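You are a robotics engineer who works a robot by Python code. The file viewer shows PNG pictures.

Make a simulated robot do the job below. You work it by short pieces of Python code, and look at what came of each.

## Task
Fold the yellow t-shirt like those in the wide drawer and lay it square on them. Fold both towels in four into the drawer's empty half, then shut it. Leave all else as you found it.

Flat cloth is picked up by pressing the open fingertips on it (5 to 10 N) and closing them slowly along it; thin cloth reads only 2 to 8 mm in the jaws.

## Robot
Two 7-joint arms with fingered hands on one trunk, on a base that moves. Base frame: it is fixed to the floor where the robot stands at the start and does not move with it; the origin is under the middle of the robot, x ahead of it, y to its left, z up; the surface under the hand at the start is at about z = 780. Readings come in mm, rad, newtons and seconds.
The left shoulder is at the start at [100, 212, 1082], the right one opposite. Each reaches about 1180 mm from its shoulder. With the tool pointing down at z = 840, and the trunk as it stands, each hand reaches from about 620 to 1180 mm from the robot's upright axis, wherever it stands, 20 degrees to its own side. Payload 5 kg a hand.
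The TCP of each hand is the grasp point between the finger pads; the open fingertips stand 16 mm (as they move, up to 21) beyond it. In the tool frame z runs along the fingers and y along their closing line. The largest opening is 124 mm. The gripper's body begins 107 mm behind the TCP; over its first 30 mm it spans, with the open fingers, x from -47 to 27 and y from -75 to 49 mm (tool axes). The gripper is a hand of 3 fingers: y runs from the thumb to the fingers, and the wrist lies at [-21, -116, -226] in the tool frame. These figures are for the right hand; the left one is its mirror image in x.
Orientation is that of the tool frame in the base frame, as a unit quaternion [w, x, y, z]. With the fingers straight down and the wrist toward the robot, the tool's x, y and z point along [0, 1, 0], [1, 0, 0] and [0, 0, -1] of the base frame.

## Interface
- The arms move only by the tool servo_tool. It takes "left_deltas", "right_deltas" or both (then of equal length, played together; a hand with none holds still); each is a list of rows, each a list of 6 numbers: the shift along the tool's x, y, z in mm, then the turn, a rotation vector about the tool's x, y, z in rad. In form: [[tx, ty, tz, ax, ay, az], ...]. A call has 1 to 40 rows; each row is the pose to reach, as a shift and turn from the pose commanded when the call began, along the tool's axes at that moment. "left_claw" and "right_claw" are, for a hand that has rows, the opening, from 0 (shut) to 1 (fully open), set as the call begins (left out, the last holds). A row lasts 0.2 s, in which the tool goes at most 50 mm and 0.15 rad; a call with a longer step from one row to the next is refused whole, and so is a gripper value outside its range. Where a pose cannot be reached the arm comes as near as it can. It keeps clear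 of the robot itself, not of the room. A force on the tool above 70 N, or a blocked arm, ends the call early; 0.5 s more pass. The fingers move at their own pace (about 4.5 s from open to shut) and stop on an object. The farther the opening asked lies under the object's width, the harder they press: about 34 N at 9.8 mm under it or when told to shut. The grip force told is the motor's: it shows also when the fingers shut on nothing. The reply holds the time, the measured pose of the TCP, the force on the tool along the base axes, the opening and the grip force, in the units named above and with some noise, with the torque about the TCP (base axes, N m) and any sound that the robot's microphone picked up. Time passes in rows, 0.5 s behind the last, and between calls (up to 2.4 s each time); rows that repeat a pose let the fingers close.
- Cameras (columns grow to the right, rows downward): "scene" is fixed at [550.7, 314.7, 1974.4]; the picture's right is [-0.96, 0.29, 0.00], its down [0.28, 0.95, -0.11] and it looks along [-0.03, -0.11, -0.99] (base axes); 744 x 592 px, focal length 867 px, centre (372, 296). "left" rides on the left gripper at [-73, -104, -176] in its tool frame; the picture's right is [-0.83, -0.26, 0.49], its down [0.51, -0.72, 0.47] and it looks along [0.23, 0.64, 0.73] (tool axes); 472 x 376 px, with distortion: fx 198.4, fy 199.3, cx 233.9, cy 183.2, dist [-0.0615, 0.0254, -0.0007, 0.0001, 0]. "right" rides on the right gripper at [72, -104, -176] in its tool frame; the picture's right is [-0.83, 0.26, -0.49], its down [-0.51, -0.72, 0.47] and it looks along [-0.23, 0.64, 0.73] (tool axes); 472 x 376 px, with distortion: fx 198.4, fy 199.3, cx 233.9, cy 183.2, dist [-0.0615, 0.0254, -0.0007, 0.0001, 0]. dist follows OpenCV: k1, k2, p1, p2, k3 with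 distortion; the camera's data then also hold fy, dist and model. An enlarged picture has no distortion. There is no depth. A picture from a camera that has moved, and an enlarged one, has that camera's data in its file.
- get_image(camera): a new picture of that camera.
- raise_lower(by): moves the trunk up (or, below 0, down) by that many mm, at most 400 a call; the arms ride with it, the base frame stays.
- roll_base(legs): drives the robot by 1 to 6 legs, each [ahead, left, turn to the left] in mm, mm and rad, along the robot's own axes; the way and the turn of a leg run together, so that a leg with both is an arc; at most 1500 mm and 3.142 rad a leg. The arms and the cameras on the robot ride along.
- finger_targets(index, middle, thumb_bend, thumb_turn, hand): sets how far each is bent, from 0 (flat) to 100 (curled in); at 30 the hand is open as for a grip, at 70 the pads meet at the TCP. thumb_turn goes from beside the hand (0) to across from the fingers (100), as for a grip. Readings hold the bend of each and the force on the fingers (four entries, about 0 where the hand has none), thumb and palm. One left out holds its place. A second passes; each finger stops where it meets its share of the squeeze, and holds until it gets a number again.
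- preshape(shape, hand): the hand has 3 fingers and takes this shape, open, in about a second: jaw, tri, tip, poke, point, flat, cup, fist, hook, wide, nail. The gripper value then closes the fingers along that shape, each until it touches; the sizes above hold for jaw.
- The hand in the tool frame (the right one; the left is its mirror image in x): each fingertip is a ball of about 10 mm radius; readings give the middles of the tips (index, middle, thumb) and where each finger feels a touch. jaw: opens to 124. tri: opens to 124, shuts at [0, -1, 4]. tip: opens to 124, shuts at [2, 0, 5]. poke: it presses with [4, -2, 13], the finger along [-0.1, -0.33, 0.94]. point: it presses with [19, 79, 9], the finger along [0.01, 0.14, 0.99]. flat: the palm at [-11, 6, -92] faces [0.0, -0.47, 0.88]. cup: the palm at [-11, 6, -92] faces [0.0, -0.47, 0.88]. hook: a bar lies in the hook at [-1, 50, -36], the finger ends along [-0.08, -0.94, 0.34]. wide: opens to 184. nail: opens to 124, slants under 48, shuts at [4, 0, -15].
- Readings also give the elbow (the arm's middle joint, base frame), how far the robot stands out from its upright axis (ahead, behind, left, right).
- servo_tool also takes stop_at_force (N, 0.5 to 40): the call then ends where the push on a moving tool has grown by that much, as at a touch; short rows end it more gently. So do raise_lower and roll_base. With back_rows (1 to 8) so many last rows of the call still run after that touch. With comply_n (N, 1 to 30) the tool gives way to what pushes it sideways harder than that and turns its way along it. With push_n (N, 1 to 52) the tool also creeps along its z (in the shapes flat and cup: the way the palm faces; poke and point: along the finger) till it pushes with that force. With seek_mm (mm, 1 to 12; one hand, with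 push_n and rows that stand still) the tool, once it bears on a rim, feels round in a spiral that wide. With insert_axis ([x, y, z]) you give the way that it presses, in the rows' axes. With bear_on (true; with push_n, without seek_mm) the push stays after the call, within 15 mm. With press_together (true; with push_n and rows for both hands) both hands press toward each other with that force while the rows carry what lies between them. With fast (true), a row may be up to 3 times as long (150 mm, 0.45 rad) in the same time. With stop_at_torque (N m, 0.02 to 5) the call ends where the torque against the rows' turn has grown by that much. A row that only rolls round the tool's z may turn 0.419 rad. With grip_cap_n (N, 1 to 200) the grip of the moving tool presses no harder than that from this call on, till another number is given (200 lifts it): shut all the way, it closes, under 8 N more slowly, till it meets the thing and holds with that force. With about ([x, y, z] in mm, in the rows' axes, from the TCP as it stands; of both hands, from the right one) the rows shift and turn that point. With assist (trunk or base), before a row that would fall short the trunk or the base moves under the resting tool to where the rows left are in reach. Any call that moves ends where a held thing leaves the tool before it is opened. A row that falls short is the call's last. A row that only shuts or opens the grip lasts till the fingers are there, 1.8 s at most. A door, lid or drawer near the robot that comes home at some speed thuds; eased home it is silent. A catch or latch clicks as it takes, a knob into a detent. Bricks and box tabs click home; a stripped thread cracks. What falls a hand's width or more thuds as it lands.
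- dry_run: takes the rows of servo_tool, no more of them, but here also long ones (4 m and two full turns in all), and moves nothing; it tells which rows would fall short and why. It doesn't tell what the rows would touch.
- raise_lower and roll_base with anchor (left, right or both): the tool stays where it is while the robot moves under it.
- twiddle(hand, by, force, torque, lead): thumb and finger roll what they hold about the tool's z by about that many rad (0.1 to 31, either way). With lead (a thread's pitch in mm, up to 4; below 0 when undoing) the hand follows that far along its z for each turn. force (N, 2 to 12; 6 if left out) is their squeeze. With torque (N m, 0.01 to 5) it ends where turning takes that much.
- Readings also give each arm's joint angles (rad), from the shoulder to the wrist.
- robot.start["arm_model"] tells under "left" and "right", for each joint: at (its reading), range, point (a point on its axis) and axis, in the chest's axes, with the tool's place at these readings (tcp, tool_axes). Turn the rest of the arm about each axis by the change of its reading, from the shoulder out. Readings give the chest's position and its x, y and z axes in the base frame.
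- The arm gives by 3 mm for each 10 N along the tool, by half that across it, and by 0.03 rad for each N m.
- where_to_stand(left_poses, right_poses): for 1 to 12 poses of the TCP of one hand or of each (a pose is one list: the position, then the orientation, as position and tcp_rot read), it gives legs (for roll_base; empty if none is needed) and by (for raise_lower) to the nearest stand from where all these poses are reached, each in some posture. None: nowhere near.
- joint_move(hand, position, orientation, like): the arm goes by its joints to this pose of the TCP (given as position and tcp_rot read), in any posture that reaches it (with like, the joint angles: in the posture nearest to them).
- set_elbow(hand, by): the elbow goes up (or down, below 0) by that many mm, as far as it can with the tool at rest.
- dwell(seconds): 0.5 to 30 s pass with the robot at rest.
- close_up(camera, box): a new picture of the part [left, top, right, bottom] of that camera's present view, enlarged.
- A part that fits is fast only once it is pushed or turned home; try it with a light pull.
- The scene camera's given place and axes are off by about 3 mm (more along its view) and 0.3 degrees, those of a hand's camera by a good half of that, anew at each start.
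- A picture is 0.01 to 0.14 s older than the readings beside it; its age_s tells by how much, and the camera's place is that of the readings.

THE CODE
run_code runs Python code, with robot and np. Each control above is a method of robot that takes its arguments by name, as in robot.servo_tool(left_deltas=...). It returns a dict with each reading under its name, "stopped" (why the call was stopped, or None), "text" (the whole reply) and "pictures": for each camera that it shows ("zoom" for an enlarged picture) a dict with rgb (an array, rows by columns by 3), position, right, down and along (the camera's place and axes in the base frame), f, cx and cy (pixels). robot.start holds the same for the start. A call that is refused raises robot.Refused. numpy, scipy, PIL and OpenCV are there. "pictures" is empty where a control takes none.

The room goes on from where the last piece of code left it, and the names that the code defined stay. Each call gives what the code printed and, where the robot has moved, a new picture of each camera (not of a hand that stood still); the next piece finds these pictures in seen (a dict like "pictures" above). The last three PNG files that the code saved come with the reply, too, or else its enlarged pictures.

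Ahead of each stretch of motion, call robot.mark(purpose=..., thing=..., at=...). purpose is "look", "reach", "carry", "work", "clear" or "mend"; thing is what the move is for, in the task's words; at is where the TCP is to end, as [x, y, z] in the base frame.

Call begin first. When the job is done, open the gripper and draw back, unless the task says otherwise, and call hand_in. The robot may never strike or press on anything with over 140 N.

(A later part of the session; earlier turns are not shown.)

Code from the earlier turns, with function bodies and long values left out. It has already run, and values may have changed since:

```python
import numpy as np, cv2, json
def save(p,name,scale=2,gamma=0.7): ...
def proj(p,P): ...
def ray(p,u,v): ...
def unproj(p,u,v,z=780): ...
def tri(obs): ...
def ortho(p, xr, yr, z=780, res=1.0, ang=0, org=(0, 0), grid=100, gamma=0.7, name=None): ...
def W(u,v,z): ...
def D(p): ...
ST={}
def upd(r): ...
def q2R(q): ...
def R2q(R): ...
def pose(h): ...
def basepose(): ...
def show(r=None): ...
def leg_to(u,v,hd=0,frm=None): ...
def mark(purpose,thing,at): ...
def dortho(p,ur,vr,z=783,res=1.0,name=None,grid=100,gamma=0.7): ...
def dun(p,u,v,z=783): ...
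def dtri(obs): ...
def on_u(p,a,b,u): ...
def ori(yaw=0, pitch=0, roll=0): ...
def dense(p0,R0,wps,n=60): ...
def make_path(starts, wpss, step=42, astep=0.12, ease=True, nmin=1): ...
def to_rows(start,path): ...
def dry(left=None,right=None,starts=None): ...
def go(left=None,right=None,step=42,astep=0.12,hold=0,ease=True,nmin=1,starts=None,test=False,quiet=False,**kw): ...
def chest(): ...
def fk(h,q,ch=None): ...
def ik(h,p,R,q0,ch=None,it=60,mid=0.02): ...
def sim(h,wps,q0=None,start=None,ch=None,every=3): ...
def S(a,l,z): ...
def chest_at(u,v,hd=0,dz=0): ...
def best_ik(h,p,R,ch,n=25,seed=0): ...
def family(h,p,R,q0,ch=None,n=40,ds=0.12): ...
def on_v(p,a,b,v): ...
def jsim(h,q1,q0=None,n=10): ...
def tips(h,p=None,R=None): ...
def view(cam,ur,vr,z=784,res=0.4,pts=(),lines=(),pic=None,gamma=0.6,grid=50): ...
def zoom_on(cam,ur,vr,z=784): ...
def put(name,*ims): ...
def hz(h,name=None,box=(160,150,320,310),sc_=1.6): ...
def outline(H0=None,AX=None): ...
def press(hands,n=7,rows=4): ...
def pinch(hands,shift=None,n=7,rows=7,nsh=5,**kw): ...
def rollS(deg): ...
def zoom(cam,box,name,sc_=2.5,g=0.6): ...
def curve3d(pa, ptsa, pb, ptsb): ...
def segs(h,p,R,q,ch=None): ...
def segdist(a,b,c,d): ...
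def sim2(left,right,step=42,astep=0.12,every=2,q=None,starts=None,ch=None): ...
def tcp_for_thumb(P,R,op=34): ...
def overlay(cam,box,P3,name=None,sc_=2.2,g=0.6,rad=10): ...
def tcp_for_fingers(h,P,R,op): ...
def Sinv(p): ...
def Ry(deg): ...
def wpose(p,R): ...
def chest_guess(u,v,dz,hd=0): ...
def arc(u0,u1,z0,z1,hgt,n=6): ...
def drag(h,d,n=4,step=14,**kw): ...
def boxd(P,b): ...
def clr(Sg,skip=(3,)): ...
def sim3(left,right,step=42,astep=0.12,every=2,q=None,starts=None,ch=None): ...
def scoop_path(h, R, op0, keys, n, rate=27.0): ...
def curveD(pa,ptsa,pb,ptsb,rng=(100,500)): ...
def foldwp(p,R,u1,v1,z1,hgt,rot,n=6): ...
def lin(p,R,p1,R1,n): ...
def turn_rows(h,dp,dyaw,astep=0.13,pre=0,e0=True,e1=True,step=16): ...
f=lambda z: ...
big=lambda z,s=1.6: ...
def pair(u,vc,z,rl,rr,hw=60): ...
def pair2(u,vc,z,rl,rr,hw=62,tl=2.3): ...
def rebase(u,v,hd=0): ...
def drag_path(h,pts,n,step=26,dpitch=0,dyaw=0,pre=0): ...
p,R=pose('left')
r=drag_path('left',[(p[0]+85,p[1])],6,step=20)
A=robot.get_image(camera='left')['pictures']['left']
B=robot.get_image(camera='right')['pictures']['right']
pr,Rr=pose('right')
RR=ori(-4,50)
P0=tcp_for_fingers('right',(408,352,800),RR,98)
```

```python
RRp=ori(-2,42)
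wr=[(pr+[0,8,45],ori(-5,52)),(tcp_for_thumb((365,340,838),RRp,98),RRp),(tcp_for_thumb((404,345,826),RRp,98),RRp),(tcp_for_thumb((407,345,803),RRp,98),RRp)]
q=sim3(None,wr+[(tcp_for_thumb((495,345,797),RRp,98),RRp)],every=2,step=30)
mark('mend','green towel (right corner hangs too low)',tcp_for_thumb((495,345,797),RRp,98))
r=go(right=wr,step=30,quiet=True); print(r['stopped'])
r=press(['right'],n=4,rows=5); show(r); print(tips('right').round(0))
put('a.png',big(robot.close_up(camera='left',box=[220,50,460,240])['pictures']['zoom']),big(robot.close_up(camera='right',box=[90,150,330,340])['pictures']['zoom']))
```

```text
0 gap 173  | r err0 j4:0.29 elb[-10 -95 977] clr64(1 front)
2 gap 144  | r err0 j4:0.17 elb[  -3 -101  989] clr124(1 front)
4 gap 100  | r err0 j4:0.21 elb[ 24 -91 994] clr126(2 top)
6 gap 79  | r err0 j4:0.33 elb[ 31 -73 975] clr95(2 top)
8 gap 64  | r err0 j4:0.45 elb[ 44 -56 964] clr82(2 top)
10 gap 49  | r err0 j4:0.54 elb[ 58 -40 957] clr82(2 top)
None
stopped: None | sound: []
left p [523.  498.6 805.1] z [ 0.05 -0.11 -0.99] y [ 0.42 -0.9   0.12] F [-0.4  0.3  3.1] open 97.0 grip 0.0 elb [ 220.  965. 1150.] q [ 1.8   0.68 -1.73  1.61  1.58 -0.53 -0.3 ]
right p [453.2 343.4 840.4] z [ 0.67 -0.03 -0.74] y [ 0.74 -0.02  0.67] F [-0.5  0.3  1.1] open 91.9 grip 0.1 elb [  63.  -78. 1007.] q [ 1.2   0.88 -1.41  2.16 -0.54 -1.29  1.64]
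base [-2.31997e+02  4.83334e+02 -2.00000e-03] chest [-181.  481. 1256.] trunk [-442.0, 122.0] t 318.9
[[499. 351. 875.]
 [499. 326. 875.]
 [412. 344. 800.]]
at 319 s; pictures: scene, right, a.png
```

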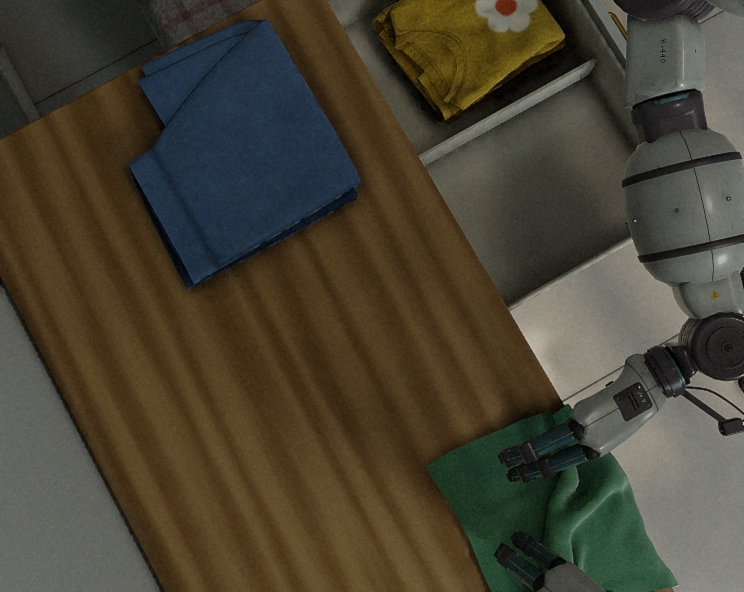

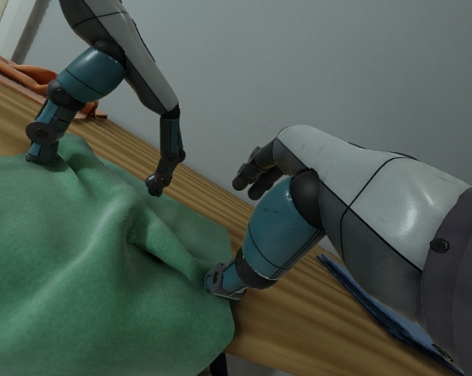

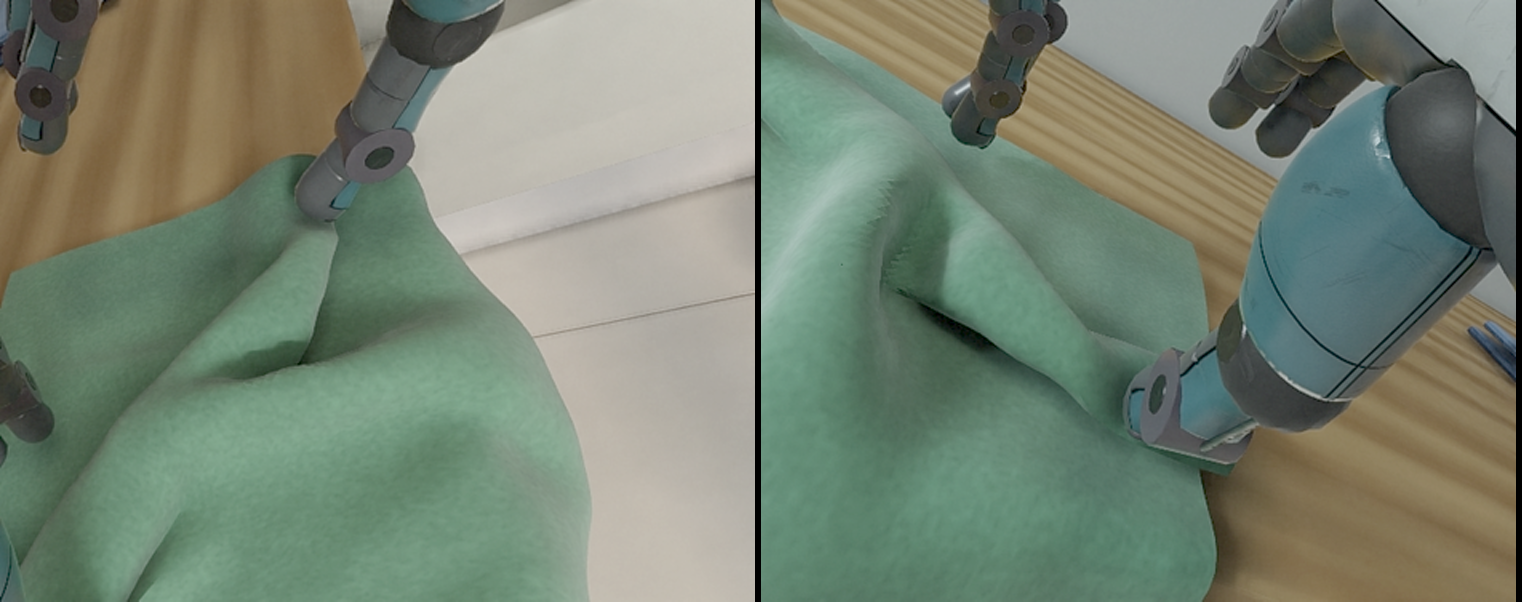

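```python
pr,Rr=pose('right')
path=[(pr+[-2,0,-4],Rr),(pr+[-2,0,-7],Rr)]+[(pr+[x,-0.08*x,-7],Rr) for x in (8,24,42,60,75,82)]
r=upd(robot.servo_tool(right_deltas=to_rows((pr,Rr),path),push_n=3)); show(r); print(tips('right').round(0))
A=robot.get_image(camera='left')['pictures']['left']; B=robot.get_image(camera='right')['pictures']['right']
put('a.png',big(A),big(B))
put('b.png',view('scene',(300,720),(270,680),z=783,res=0.6))
```

```text
stopped: None | sound: []
left p [523.2 498.5 805.5] z [ 0.05 -0.11 -0.99] y [ 0.42 -0.9   0.12] F [-0.1 -0.2  3.6] open 100.8 grip 0.0 elb [ 220.  965. 1150.] q [ 1.8   0.68 -1.73  1.61  1.58 -0.53 -0.3 ]
right p [519.7 337.9 850.6] z [ 0.67 -0.02 -0.74] y [ 0.74 -0.02  0.67] F [-0.4  0.5  0.4] open 95.4 grip 0.0 elb [  84.  -66. 1009.] q [ 1.25  0.85 -1.34  2.04 -0.46 -1.19  1.6 ]
base [-2.31997e+02  4.83334e+02 -2.00000e-03] chest [-181.  481. 1256.] trunk [-442.0, 122.0] t 321.0
[[565. 346. 885.]
 [565. 321. 885.]
 [477. 340. 809.]]
at 322 s; pictures: scene, right, left, a.png, b.png
```

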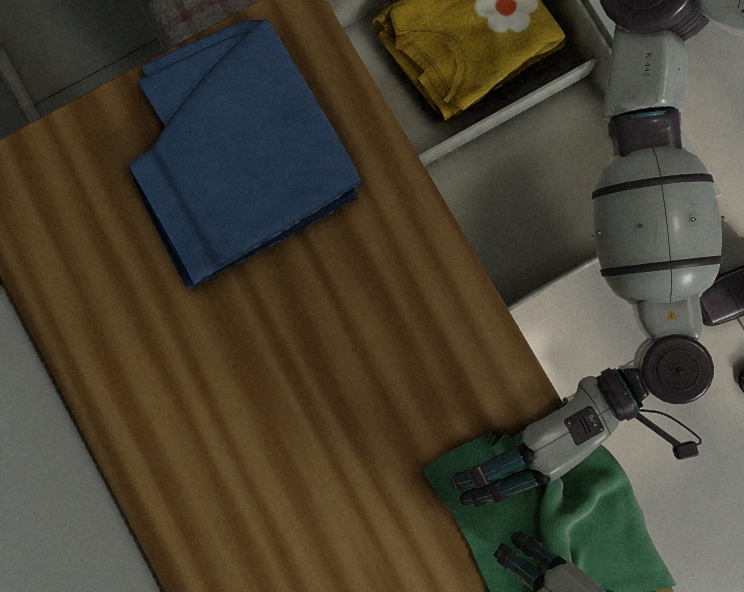

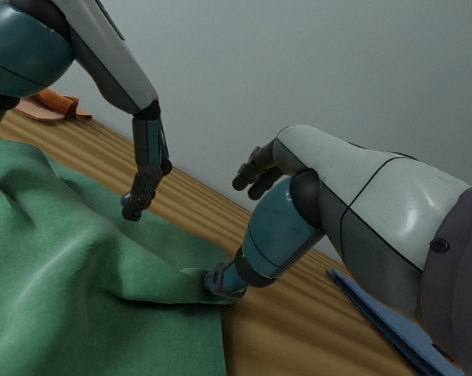

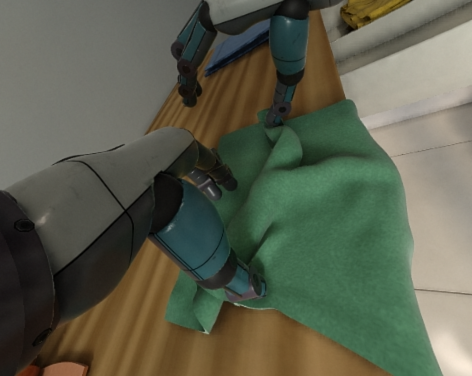

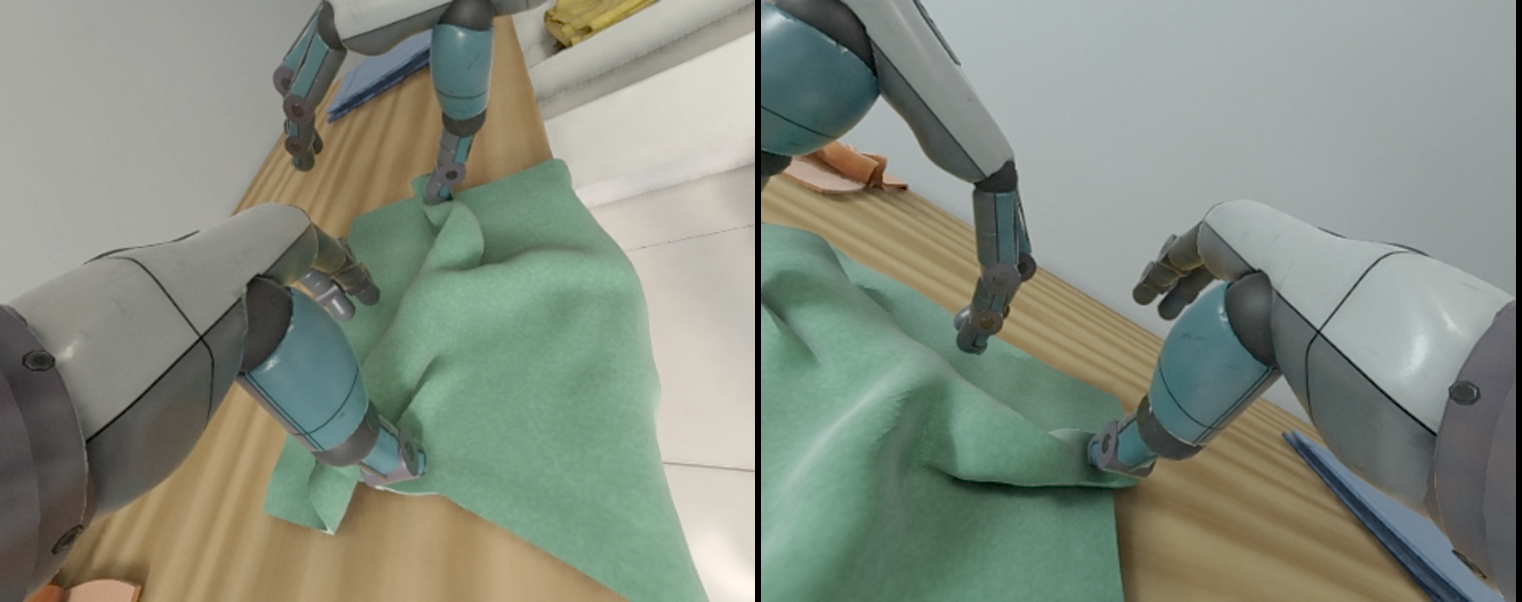

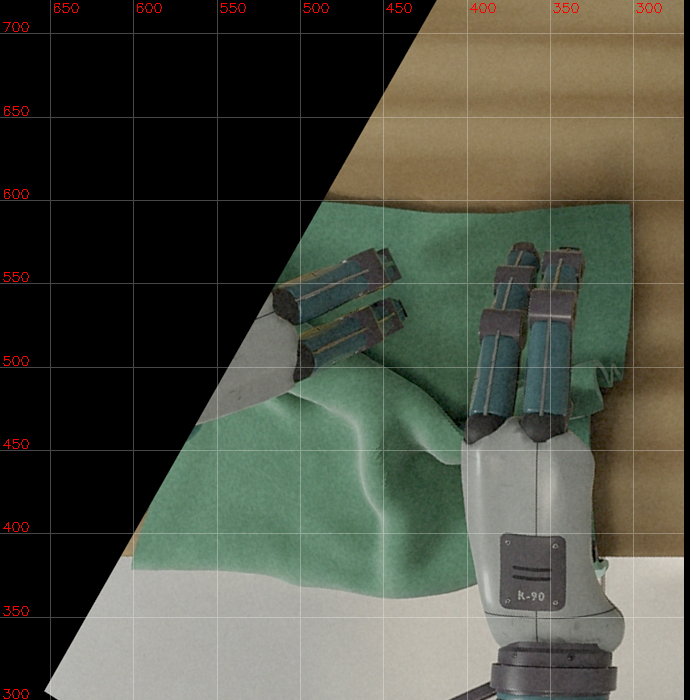

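```python
pr,Rr=pose('right'); T=lambda P:(tcp_for_thumb(P,Rr,98),Rr)
r=go(right=[T((462,340,822)),T((415,343,818)),T((401,344,800)),T((400,344,784))],step=26,quiet=True,hold=1); print(r['stopped'],tips('right').round(0)[2],D(ST['right_force']).round(1))
r=go(right=[T((483,341,784))],step=18); print(tips('right').round(0)[2])
A=robot.get_image(camera='left')['pictures']['left']; B=robot.get_image(camera='right')['pictures']['right']
put('a.png',big(A),big(B))
```

```text
None [403. 343. 793.] [-1.7  0.5 11.7]
stopped: None | sound: []
left p [520.8 499.  805.4] z [ 0.05 -0.11 -0.99] y [ 0.42 -0.9   0.12] F [0.7 0.2 2.7] open 98.0 grip 0.0 elb [ 218.  966. 1149.] q [ 1.79  0.68 -1.73  1.61  1.58 -0.53 -0.3 ]
right p [521.9 341.  832.2] z [ 0.65 -0.02 -0.76] y [ 0.76 -0.02  0.65] F [-6.9  0.5 23.2] open 94.5 grip 0.1 elb [  88.  -60. 1006.] q [ 1.24  0.83 -1.36  2.   -0.44 -1.17  1.62]
base [-2.31997e+02  4.83334e+02 -2.00000e-03] chest [-185.  481. 1257.] trunk [-442.0, 122.0] t 325.9
["right joints allow a turn about the tool's z of: [3.142, -1.92]"]
[479. 343. 792.]
at 326 s; pictures: scene, right, a.png
```

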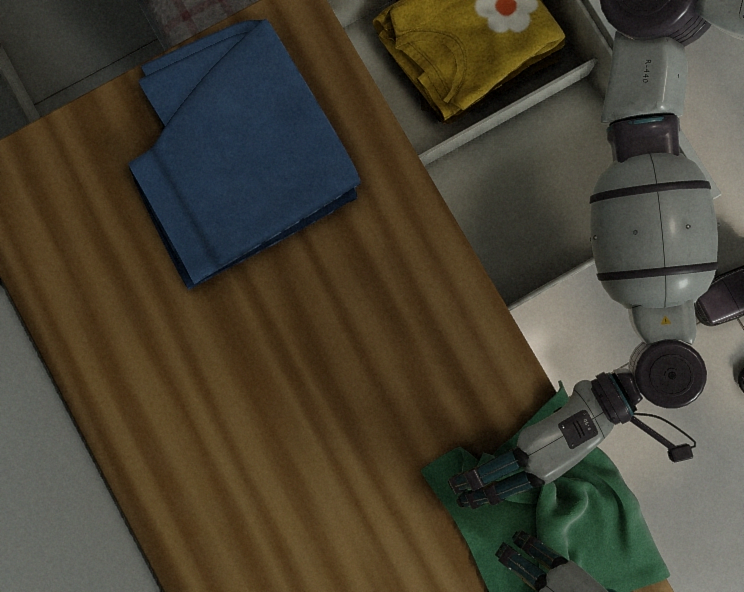

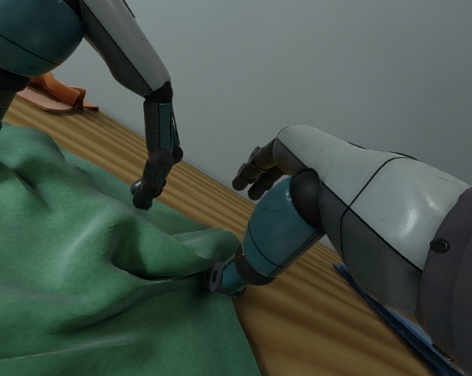

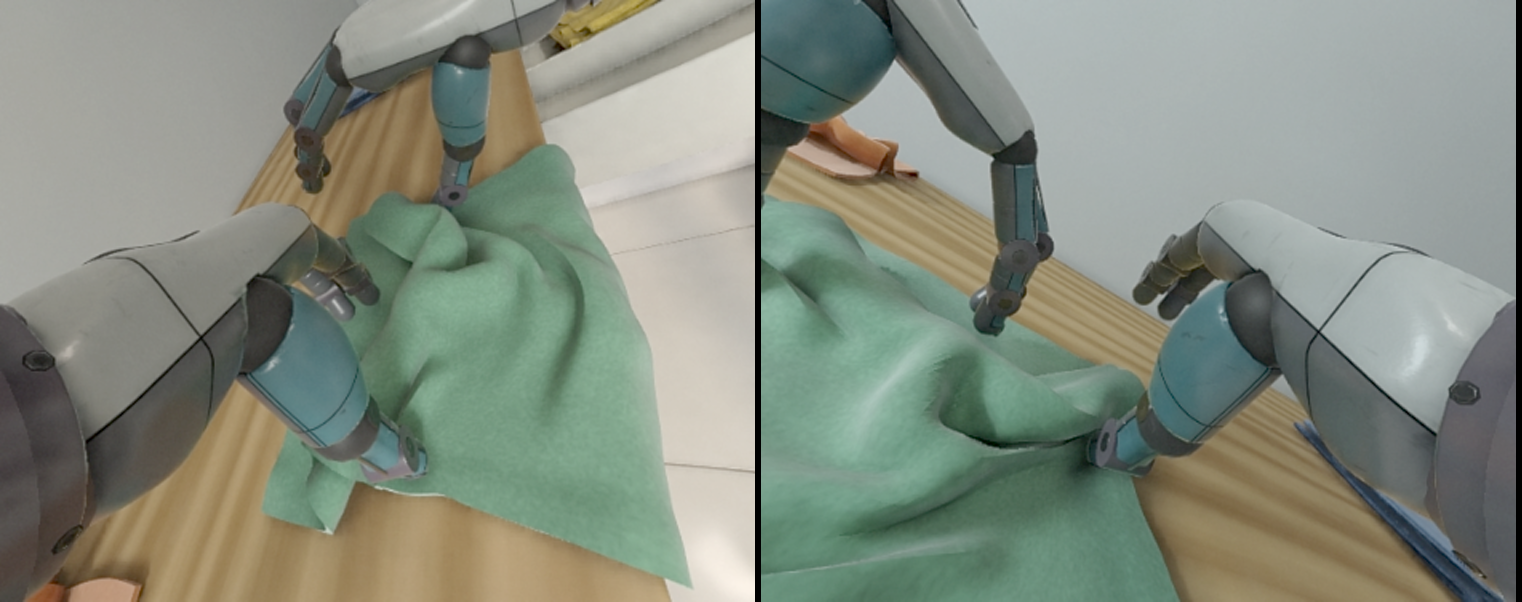

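```python
pl,Rl=pose('left'); pr,Rr=pose('right')
RL=ori(-18,68); RR=ori(-6,55)
wl=[(pl+[0,3,55],ori(-62,8)),(np.array([465,530,895.]),ori(-48,26)),(np.array([385,570,880.]),ori(-30,52)),(np.array([328,580,835.]),ori(-20,66)),(tcp_for_thumb((315,572,748),RL,102),RL)]
wr=[(pr+[-22,-2,22],ori(-2,43)),(np.array([440,335,868.]),ori(-3,46)),(np.array([385,330,860.]),ori(-4,50)),(np.array([350,327,835.]),ori(-6,54)),(tcp_for_thumb((315,330,748),RR,100),RR)]
q=sim3(wl,wr,every=3); r=go(left=wl,right=wr,test=True)
if 'every row' in r['text']:
    mark('reach','green towel (near corners)',(370,330,797))
    r=go(left=wl,right=wr,left_claw=103/124,right_claw=101/124)
    print(clr(segs('right',*pose('right'),np.array(ST['right_joint angles']))[3]))
    zl=robot.close_up(camera='left',box=[150,140,450,330])['pictures']['zoom']; zr=robot.close_up(camera='right',box=[10,100,310,320])['pictures']['zoom']
    put('a.png',big(zl),big(zr))
```

```text
0 gap 60  | l err0 j4:0.87 elb[ 212  973 1154] clr88(2 top) | r err0 j4:0.48 elb[  78  -63 1004] clr84(2 top)
3 gap 99  | l err0 j4:0.60 elb[ 148 1038 1139] clr148(2 top) | r err0 j4:0.34 elb[ 41 -77 990] clr105(2 top)
6 gap 129  | l err0 j4:0.38 elb[  28 1073 1030] clr141(2 top) | r err0 j4:0.27 elb[  7 -83 973] clr106(2 top)
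9 gap 150  | l err0 j4:0.29 elb[-141 1017  895] clr122(2 top) | r err0 j4:0.24 elb[-27 -84 956] clr107(1 front)
12 gap 118  | l err0 j4:0.41 elb[-343  721  803] clr104(2 top) | r err0 j4:0.30 elb[-72 -72 925] clr53(1 front)
13 gap 105  | l err0 j2:0.40 elb[-341  692  801] clr94(2 top) | r err0 j4:0.34 elb[-80 -67 917] clr37(1 front)
14 rows: every row is in reach
left fingertips at the last pose, as now bent (base frame): [[226.0, 615.0, 857.0], [229.0, 640.0, 857.0], [181.0, 628.0, 746.0]]
right fingertips at the last pose, as now bent (base frame): [[306.0, 409.0, 828.0], [309.0, 385.0, 828.0], [244.0, 394.0, 732.0]]
stopped: None | sound: []
left p [335.8 564.9 804.6] z [ 0.88 -0.29 -0.37] y [ 0.35 -0.11  0.93] F [-0.4  0.3 -0.2] open 102.0 grip 0.1 elb [-155. 1009.  886.] q [ 0.42  0.78 -0.87  2.06 -1.72 -0.77  2.12]
right p [354.1 325.3 783.3] z [ 0.84 -0.09 -0.54] y [ 0.54 -0.06  0.84] F [0.1 0.5 0.3] open 99.8 grip 0.1 elb [ -5. -75. 953.] q [ 0.95  0.87 -1.51  2.11 -1.11 -1.49  1.84]
base [-2.31997e+02  4.83334e+02 -2.00000e-03] chest [-181.  481. 1256.] trunk [-442.0, 122.0] t 329.7
["left joints allow a turn about the tool's z of: [3.316, -2.269]", "right joints allow a turn about the tool's z of: [3.142, -4.887]"]
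(np.float64(29.062832850703558), 1, 'front')
at 330 s; pictures: scene, right, left, a.png
```

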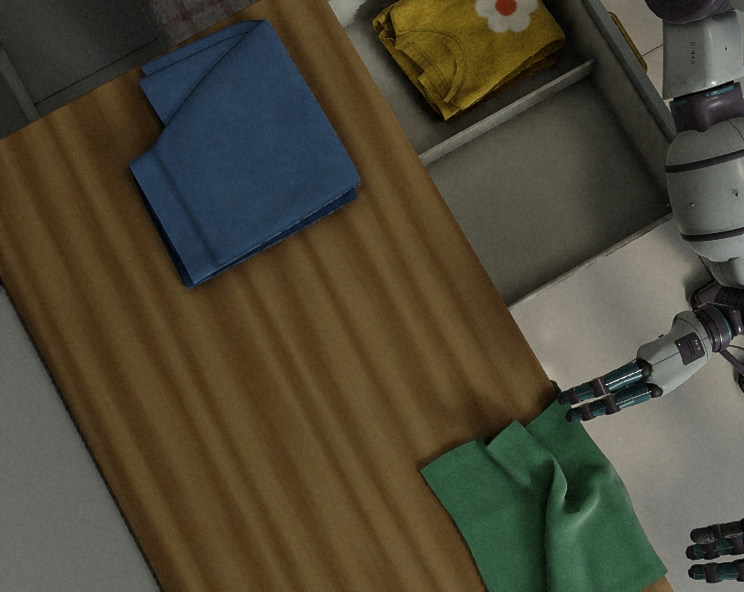

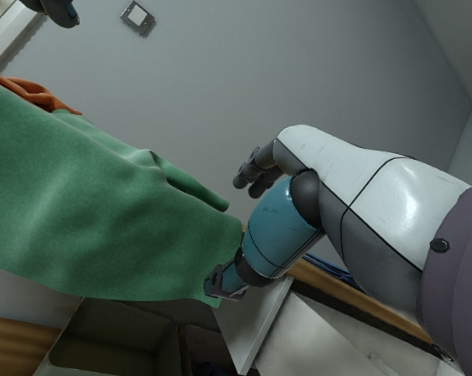

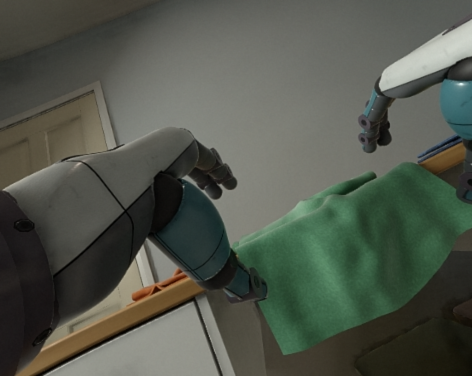

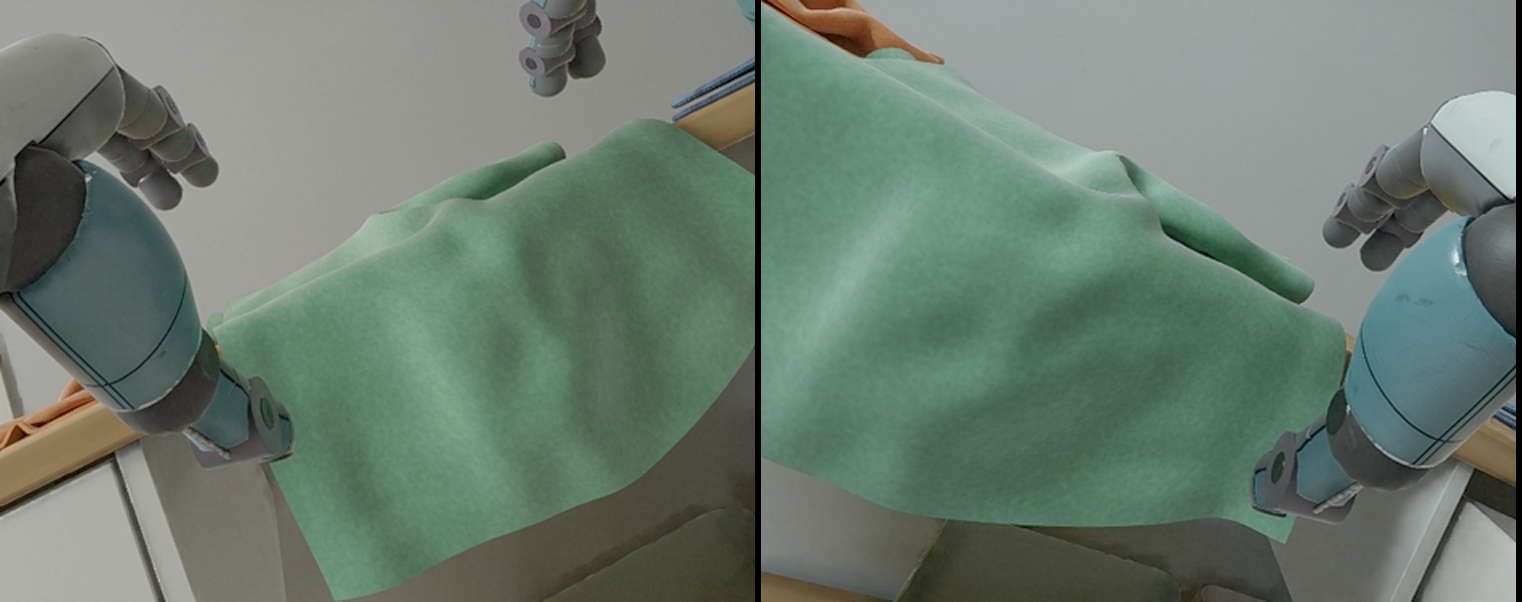

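```python
print([on_u(zl,337/1.6,600/1.6,378),on_u(zr,(1286-761)/1.6,543/1.6,372)])
pl,Rl=pose('left'); pr,Rr=pose('right')
RL=ori(-12,1); RR=ori(0,1)
wl=[(pl+[0,0,65],ori(-18,62)),(np.array([420,570,905.]),ori(-16,38)),(np.array([520,572,905.]),ori(-13,12)),(np.array([570,574,870.]),RL)]
wr=[(pr+[-5,0,75],ori(-5,52)),(np.array([415,330,900.]),ori(-3,34)),(np.array([510,333,900.]),ori(0,10)),(np.array([558,335,870.]),RR)]
q=sim3(wl+[(np.array([800,574,800.]),RL)],wr+[(np.array([800,335,800.]),RR)],every=3); r=go(left=wl,right=wr,test=True)
if 'every row' in r['text']:
    mark('mend','green towel (spread it by the far corners)',(558,335,797))
    r=go(left=wl,right=wr,left_claw=26/124,right_claw=26/124)
    A=robot.get_image(camera='left')['pictures']['left']; B=robot.get_image(camera='right')['pictures']['right']
    put('a.png',view('left',(360,680),(270,650),z=783,res=0.55,pic=A),view('right',(360,680),(270,650),z=783,res=0.55,pic=B,pts=[tips('left')[k] for k in range(3)]+[tips('right')[k] for k in range(3)]))
```

```text
[array([378., 575., 662.]), array([372., 285., 688.])]
0 gap 104  | l err0 j4:0.40 elb[-157 1013  890] clr102(2 top) | r err0 j4:0.34 elb[-12 -82 959] clr50(1 front)
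3 gap 105  | l err0 j4:0.17 elb[-102 1033  914] clr146(2 top) | r err0 j4:0.13 elb[   2 -100  991] clr142(2 top)
6 gap 95  | l err0 j4:0.26 elb[  28 1021  955] clr157(2 top) | r err0 j4:0.23 elb[  56  -86 1011] clr154(2 top)
9 gap 82  | l err0 j4:0.55 elb[131 973 993] clr163(2 top) | r err0 j4:0.51 elb[ 125  -50 1035] clr158(2 top)
12 gap 75  | l err0 j6:0.81 elb[ 189  908 1004] clr102(2 top) | r err0 j6:0.76 elb[ 179   12 1031] clr104(2 top)
15 gap 75  | l err0 j2:0.75 elb[ 241  827 1027] clr68(2 top) | r err0 j2:0.83 elb[ 234   98 1041] clr70(2 top)
17 gap 76  | l err0 j2:0.62 elb[ 270  766 1056] clr60(2 top) | r err0 j2:0.69 elb[ 266  162 1062] clr60(2 top)
12 rows: every row is in reach
left fingertips at the last pose, as now bent (base frame): [[488.0, 680.0, 865.0], [488.0, 704.0, 865.0], [364.0, 687.0, 865.0]]
right fingertips at the last pose, as now bent (base frame): [[526.0, 473.0, 865.0], [532.0, 448.0, 865.0], [409.0, 437.0, 865.0]]
stopped: None | sound: []
left p [570.4 574.4 869.9] z [ 0.01 -0.   -1.  ] y [ 0.98 -0.21  0.01] F [-0.3  0.4  0.6] open 24.3 grip 0.1 elb [ 169.  943. 1010.] q [ 1.36  0.61 -0.98  1.75  0.64 -1.3   0.71]
right p [558.7 334.2 869.9] z [ 0.01 -0.   -1.  ] y [ 1.   -0.    0.01] F [0.2 0.4 0. ] open 26.3 grip 0.0 elb [ 165.  -33. 1071.] q [ 1.5   0.75 -1.2   1.81  0.64 -1.29  1.03]
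base [-2.31997e+02  4.83334e+02 -2.00000e-03] chest [-182.  481. 1257.] trunk [-442.0, 122.0] t 332.5
["left joints allow a turn about the tool's z of: [3.491, -2.269]", "right joints allow a turn about the tool's z of: [2.094, -3.665]"]
at 332 s; pictures: scene, right, left, a.png
```

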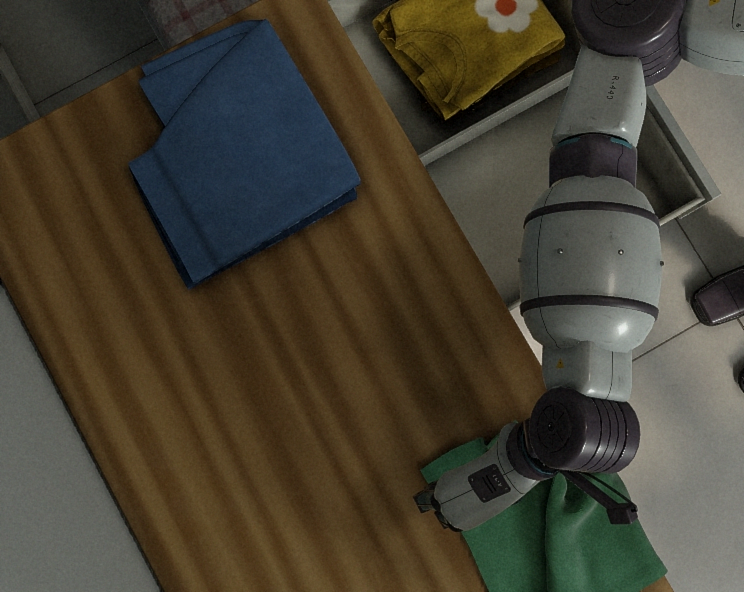

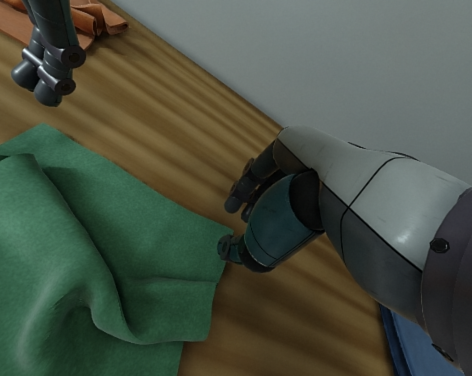

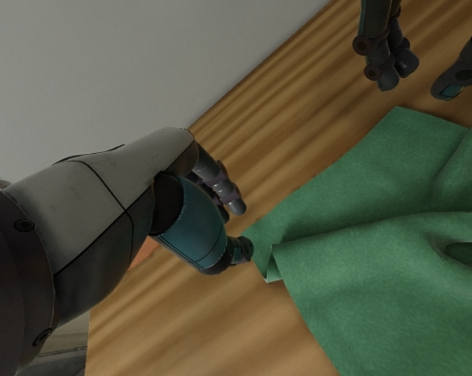

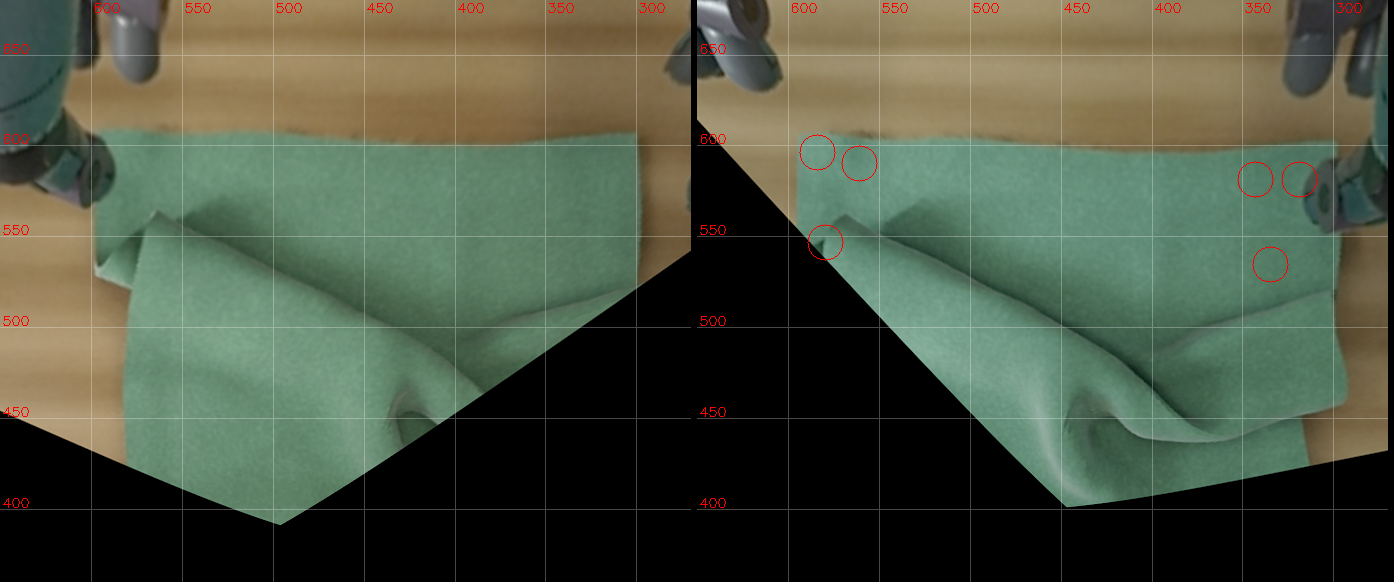

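```python
pl,Rl=pose('left'); pr,Rr=pose('right')
r=go(left=[(np.array([583,572,830.]),ori(-12,-1)),(np.array([580,572,803.]),ori(-12,-1))],right=[(np.array([560,335,828.]),RR),(np.array([560,335,800.]),RR)],step=22,left_claw=13/124,quiet=True)
r=press(['left','right'],n=5,rows=4); show(r)
def drag2(dl,dr,n=5,step=22):
    N=int(np.ceil(max(np.linalg.norm(dl),np.linalg.norm(dr))/step))+1; w=np.ones(N); w[0]=.5; w[-1]=.5; t=np.cumsum(w)/w.sum(); kw={}
    for h,d in(('left',dl),('right',dr)):
        p,R=pose(h); kw[h+'_deltas']=[[float(a) for a in np.r_[R.T@(np.array(d,float)*x),0,0,0]] for x in t]
    return upd(robot.servo_tool(push_n=n,**kw))
mark('work','green towel (spread it)',(730,335,797))
r=drag2((165,1,0),(165,-1,0)); show(r)
put('a.png',view('scene',(330,830),(250,650),z=783,res=0.6))
```

```text
stopped: None | sound: []
left p [580.1 572.7 798.7] z [-0.01  0.   -1.  ] y [ 0.98 -0.2  -0.01] F [-0.4  0.7  4.8] open 13.1 grip 0.0 elb [161. 928. 985.] q [ 1.3   0.57 -1.    1.64  0.59 -1.2   0.69]
right p [559.6 335.  795.8] z [ 0.02  0.   -1.  ] y [ 1.   -0.01  0.02] F [ 0.2 -0.3  5.1] open 26.8 grip 0.0 elb [ 155.  -24. 1043.] q [ 1.43  0.73 -1.25  1.74  0.56 -1.19  1.07]
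base [-2.31997e+02  4.83334e+02 -2.00000e-03] chest [-183.  481. 1257.] trunk [-442.0, 122.0] t 335.2
stopped: None | sound: []
left p [744.7 572.9 798.2] z [-0.01  0.   -1.  ] y [ 0.98 -0.21 -0.01] F [ 0.4 -0.1  2.9] open 14.6 grip 6.6 elb [ 243.  815. 1026.] q [ 1.49  0.32 -0.96  1.02  0.7  -1.02  0.38]
right p [724.3 334.7 796. ] z [ 0.02  0.   -1.  ] y [ 1.   -0.    0.02] F [-1.5  0.9  4.3] open 25.5 grip 0.0 elb [ 231.   80. 1052.] q [ 1.54  0.48 -1.19  1.18  0.68 -1.02  0.77]
base [-2.31997e+02  4.83334e+02 -2.00000e-03] chest [-183.  481. 1257.] trunk [-442.0, 122.0] t 337.6
at 339 s; pictures: scene, right, left, a.png
```

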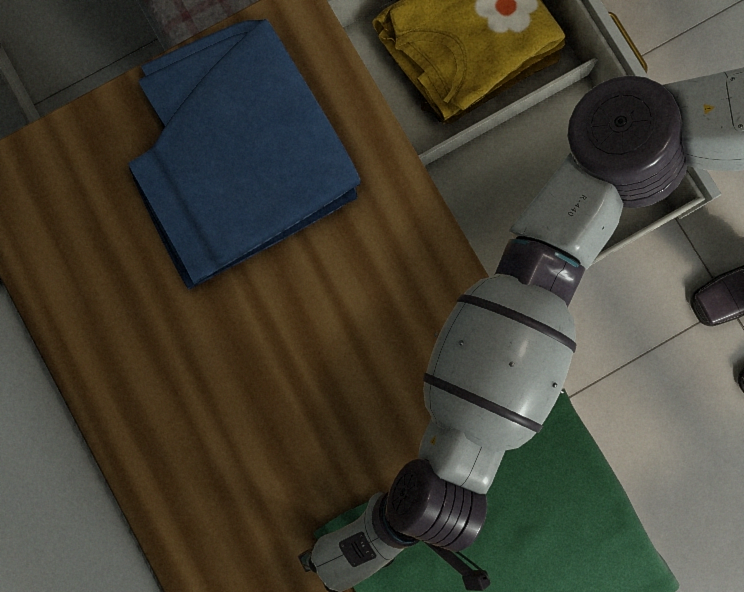

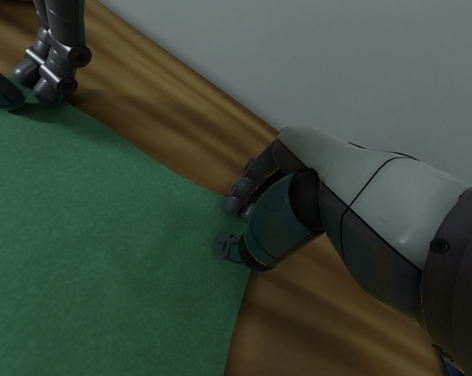

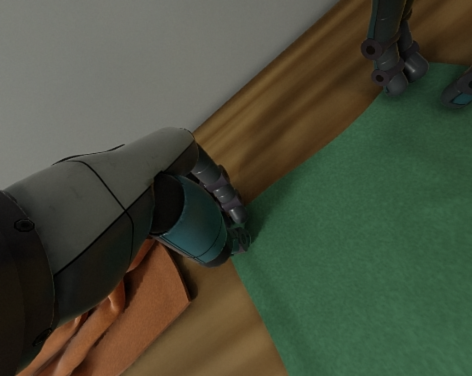

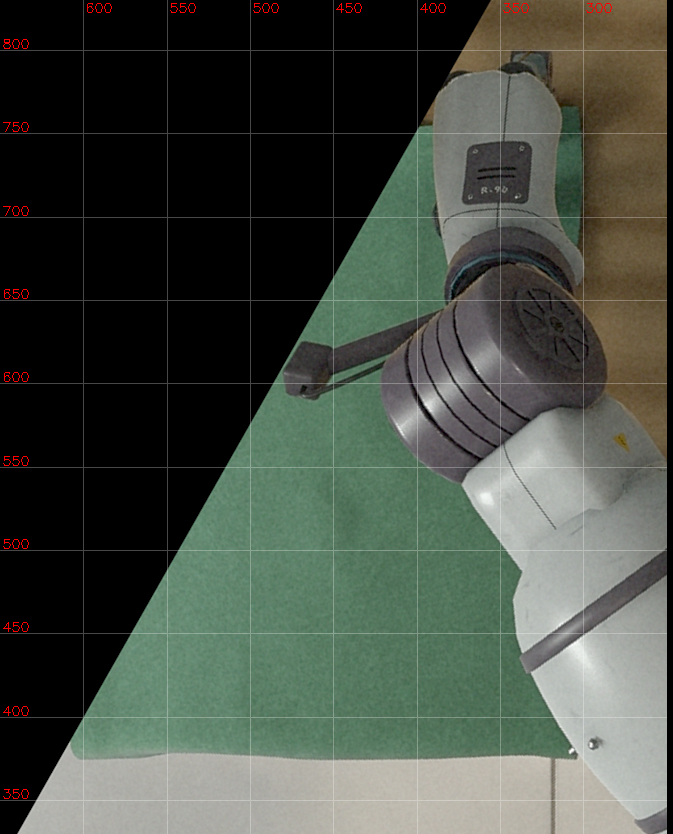

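```python
r=drag2((45,0,0),(45,0,0)); show(r)
put('a.png',view('scene',(330,500),(250,650),z=783,res=0.4))
```

```text
stopped: None | sound: []
left p [789.3 572.2 797.5] z [-0.02  0.   -1.  ] y [ 0.98 -0.21 -0.02] F [-2.2 -0.1  5.3] open 9.1 grip 0.6 elb [ 268.  764. 1052.] q [ 1.56  0.21 -0.94  0.76  0.75 -0.94  0.25]
right p [769.9 334.7 794.5] z [ 0.02 -0.   -1.  ] y [ 1.   -0.    0.02] F [0.1 0.4 2.6] open 24.1 grip 3.6 elb [ 253.  124. 1062.] q [ 1.58  0.38 -1.17  0.96  0.72 -0.95  0.66]
base [-2.31997e+02  4.83334e+02 -2.00000e-03] chest [-183.  481. 1257.] trunk [-442.0, 122.0] t 339.9
at 340 s; pictures: scene, right, left, a.png
```

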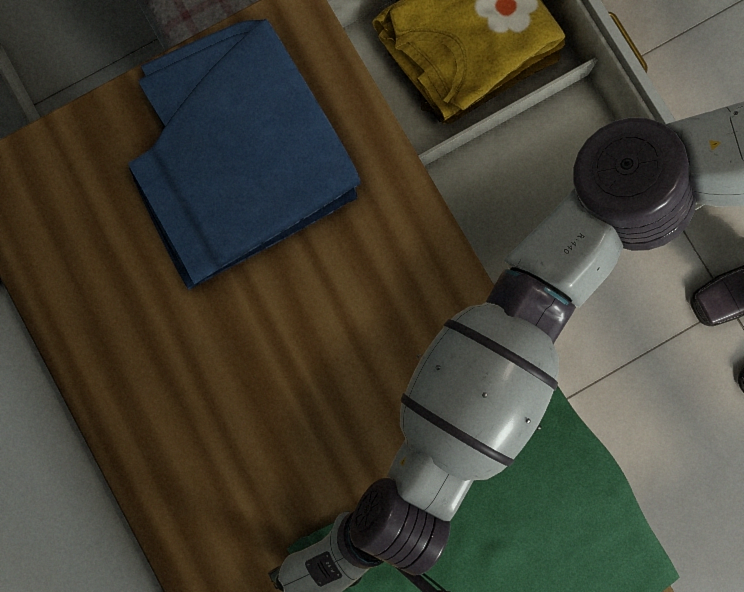

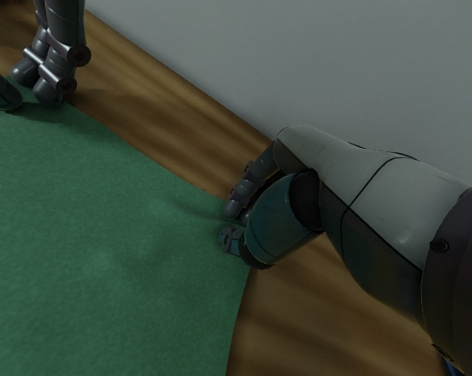

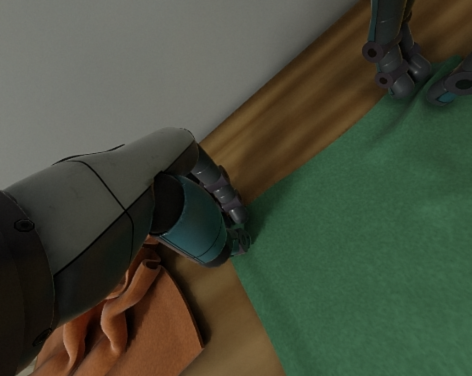

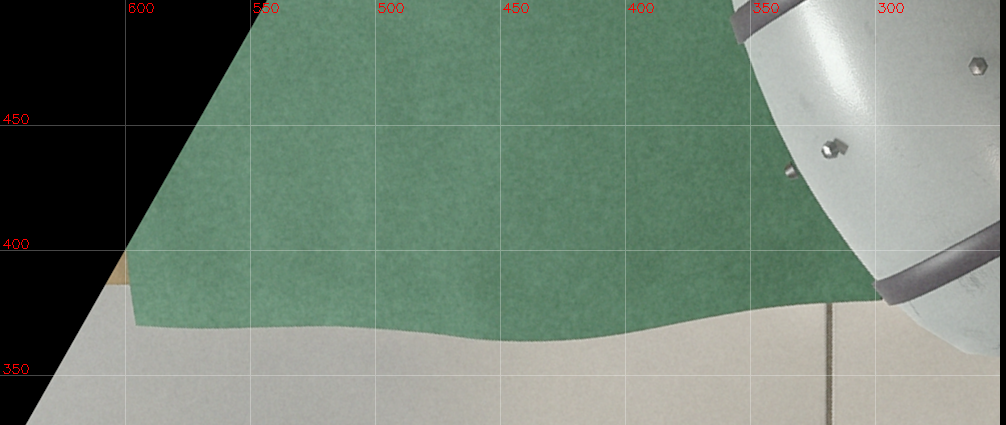

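```python
pl,Rl=pose('left'); pr,Rr=pose('right')
RL=ori(-14,2); RR=ori(-2,2)
wl=[(pl+[-15,0,35],Rl),(np.array([640,570,850.]),RL),(np.array([505,568,830.]),RL),(np.array([485,568,802.]),RL)]
wr=[(pr+[-15,0,35],Rr),(np.array([630,335,848.]),RR),(np.array([512,334,828.]),RR),(np.array([494,334,799.]),RR)]
mark('reach','green towel (near corners)',(460,334,796))
r=go(left=wl,right=wr,left_claw=60/124,right_claw=60/124,quiet=True); print(r['stopped'])
r=press(['left','right'],n=4,rows=3)
put('b.png',view('scene',(330,850),(250,650),z=783,res=0.6))
r=drag2((-24,0,0),(-35,0,0),n=4,step=14); show(r)
put('a.png',view('scene',(330,850),(250,650),z=783,res=0.6),view('left',(330,850),(250,650),z=783,res=0.6,pic=robot.get_image(camera='left')['pictures']['left']))
```

```text
None
stopped: None | sound: []
left p [461.9 568.7 799.3] z [ 0.04 -0.01 -1.  ] y [ 0.97 -0.24  0.04] F [1.1 0.  5. ] open 60.3 grip 0.2 elb [ 93. 976. 958.] q [ 1.13  0.7  -0.97  1.99  0.46 -1.27  0.8 ]
right p [460.7 332.5 796.8] z [ 0.04  0.   -1.  ] y [ 1.   -0.04  0.04] F [2.  0.9 5.3] open 59.1 grip 0.0 elb [ 102.  -61. 1023.] q [ 1.29  0.83 -1.19  2.02  0.43 -1.31  1.2 ]
base [-2.31899e+02  4.83312e+02 -2.00000e-03] chest [-182.  481. 1257.] trunk [-442.0, 122.0] t 345.4
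at 346 s; pictures: scene, right, left, b.png, a.png
```

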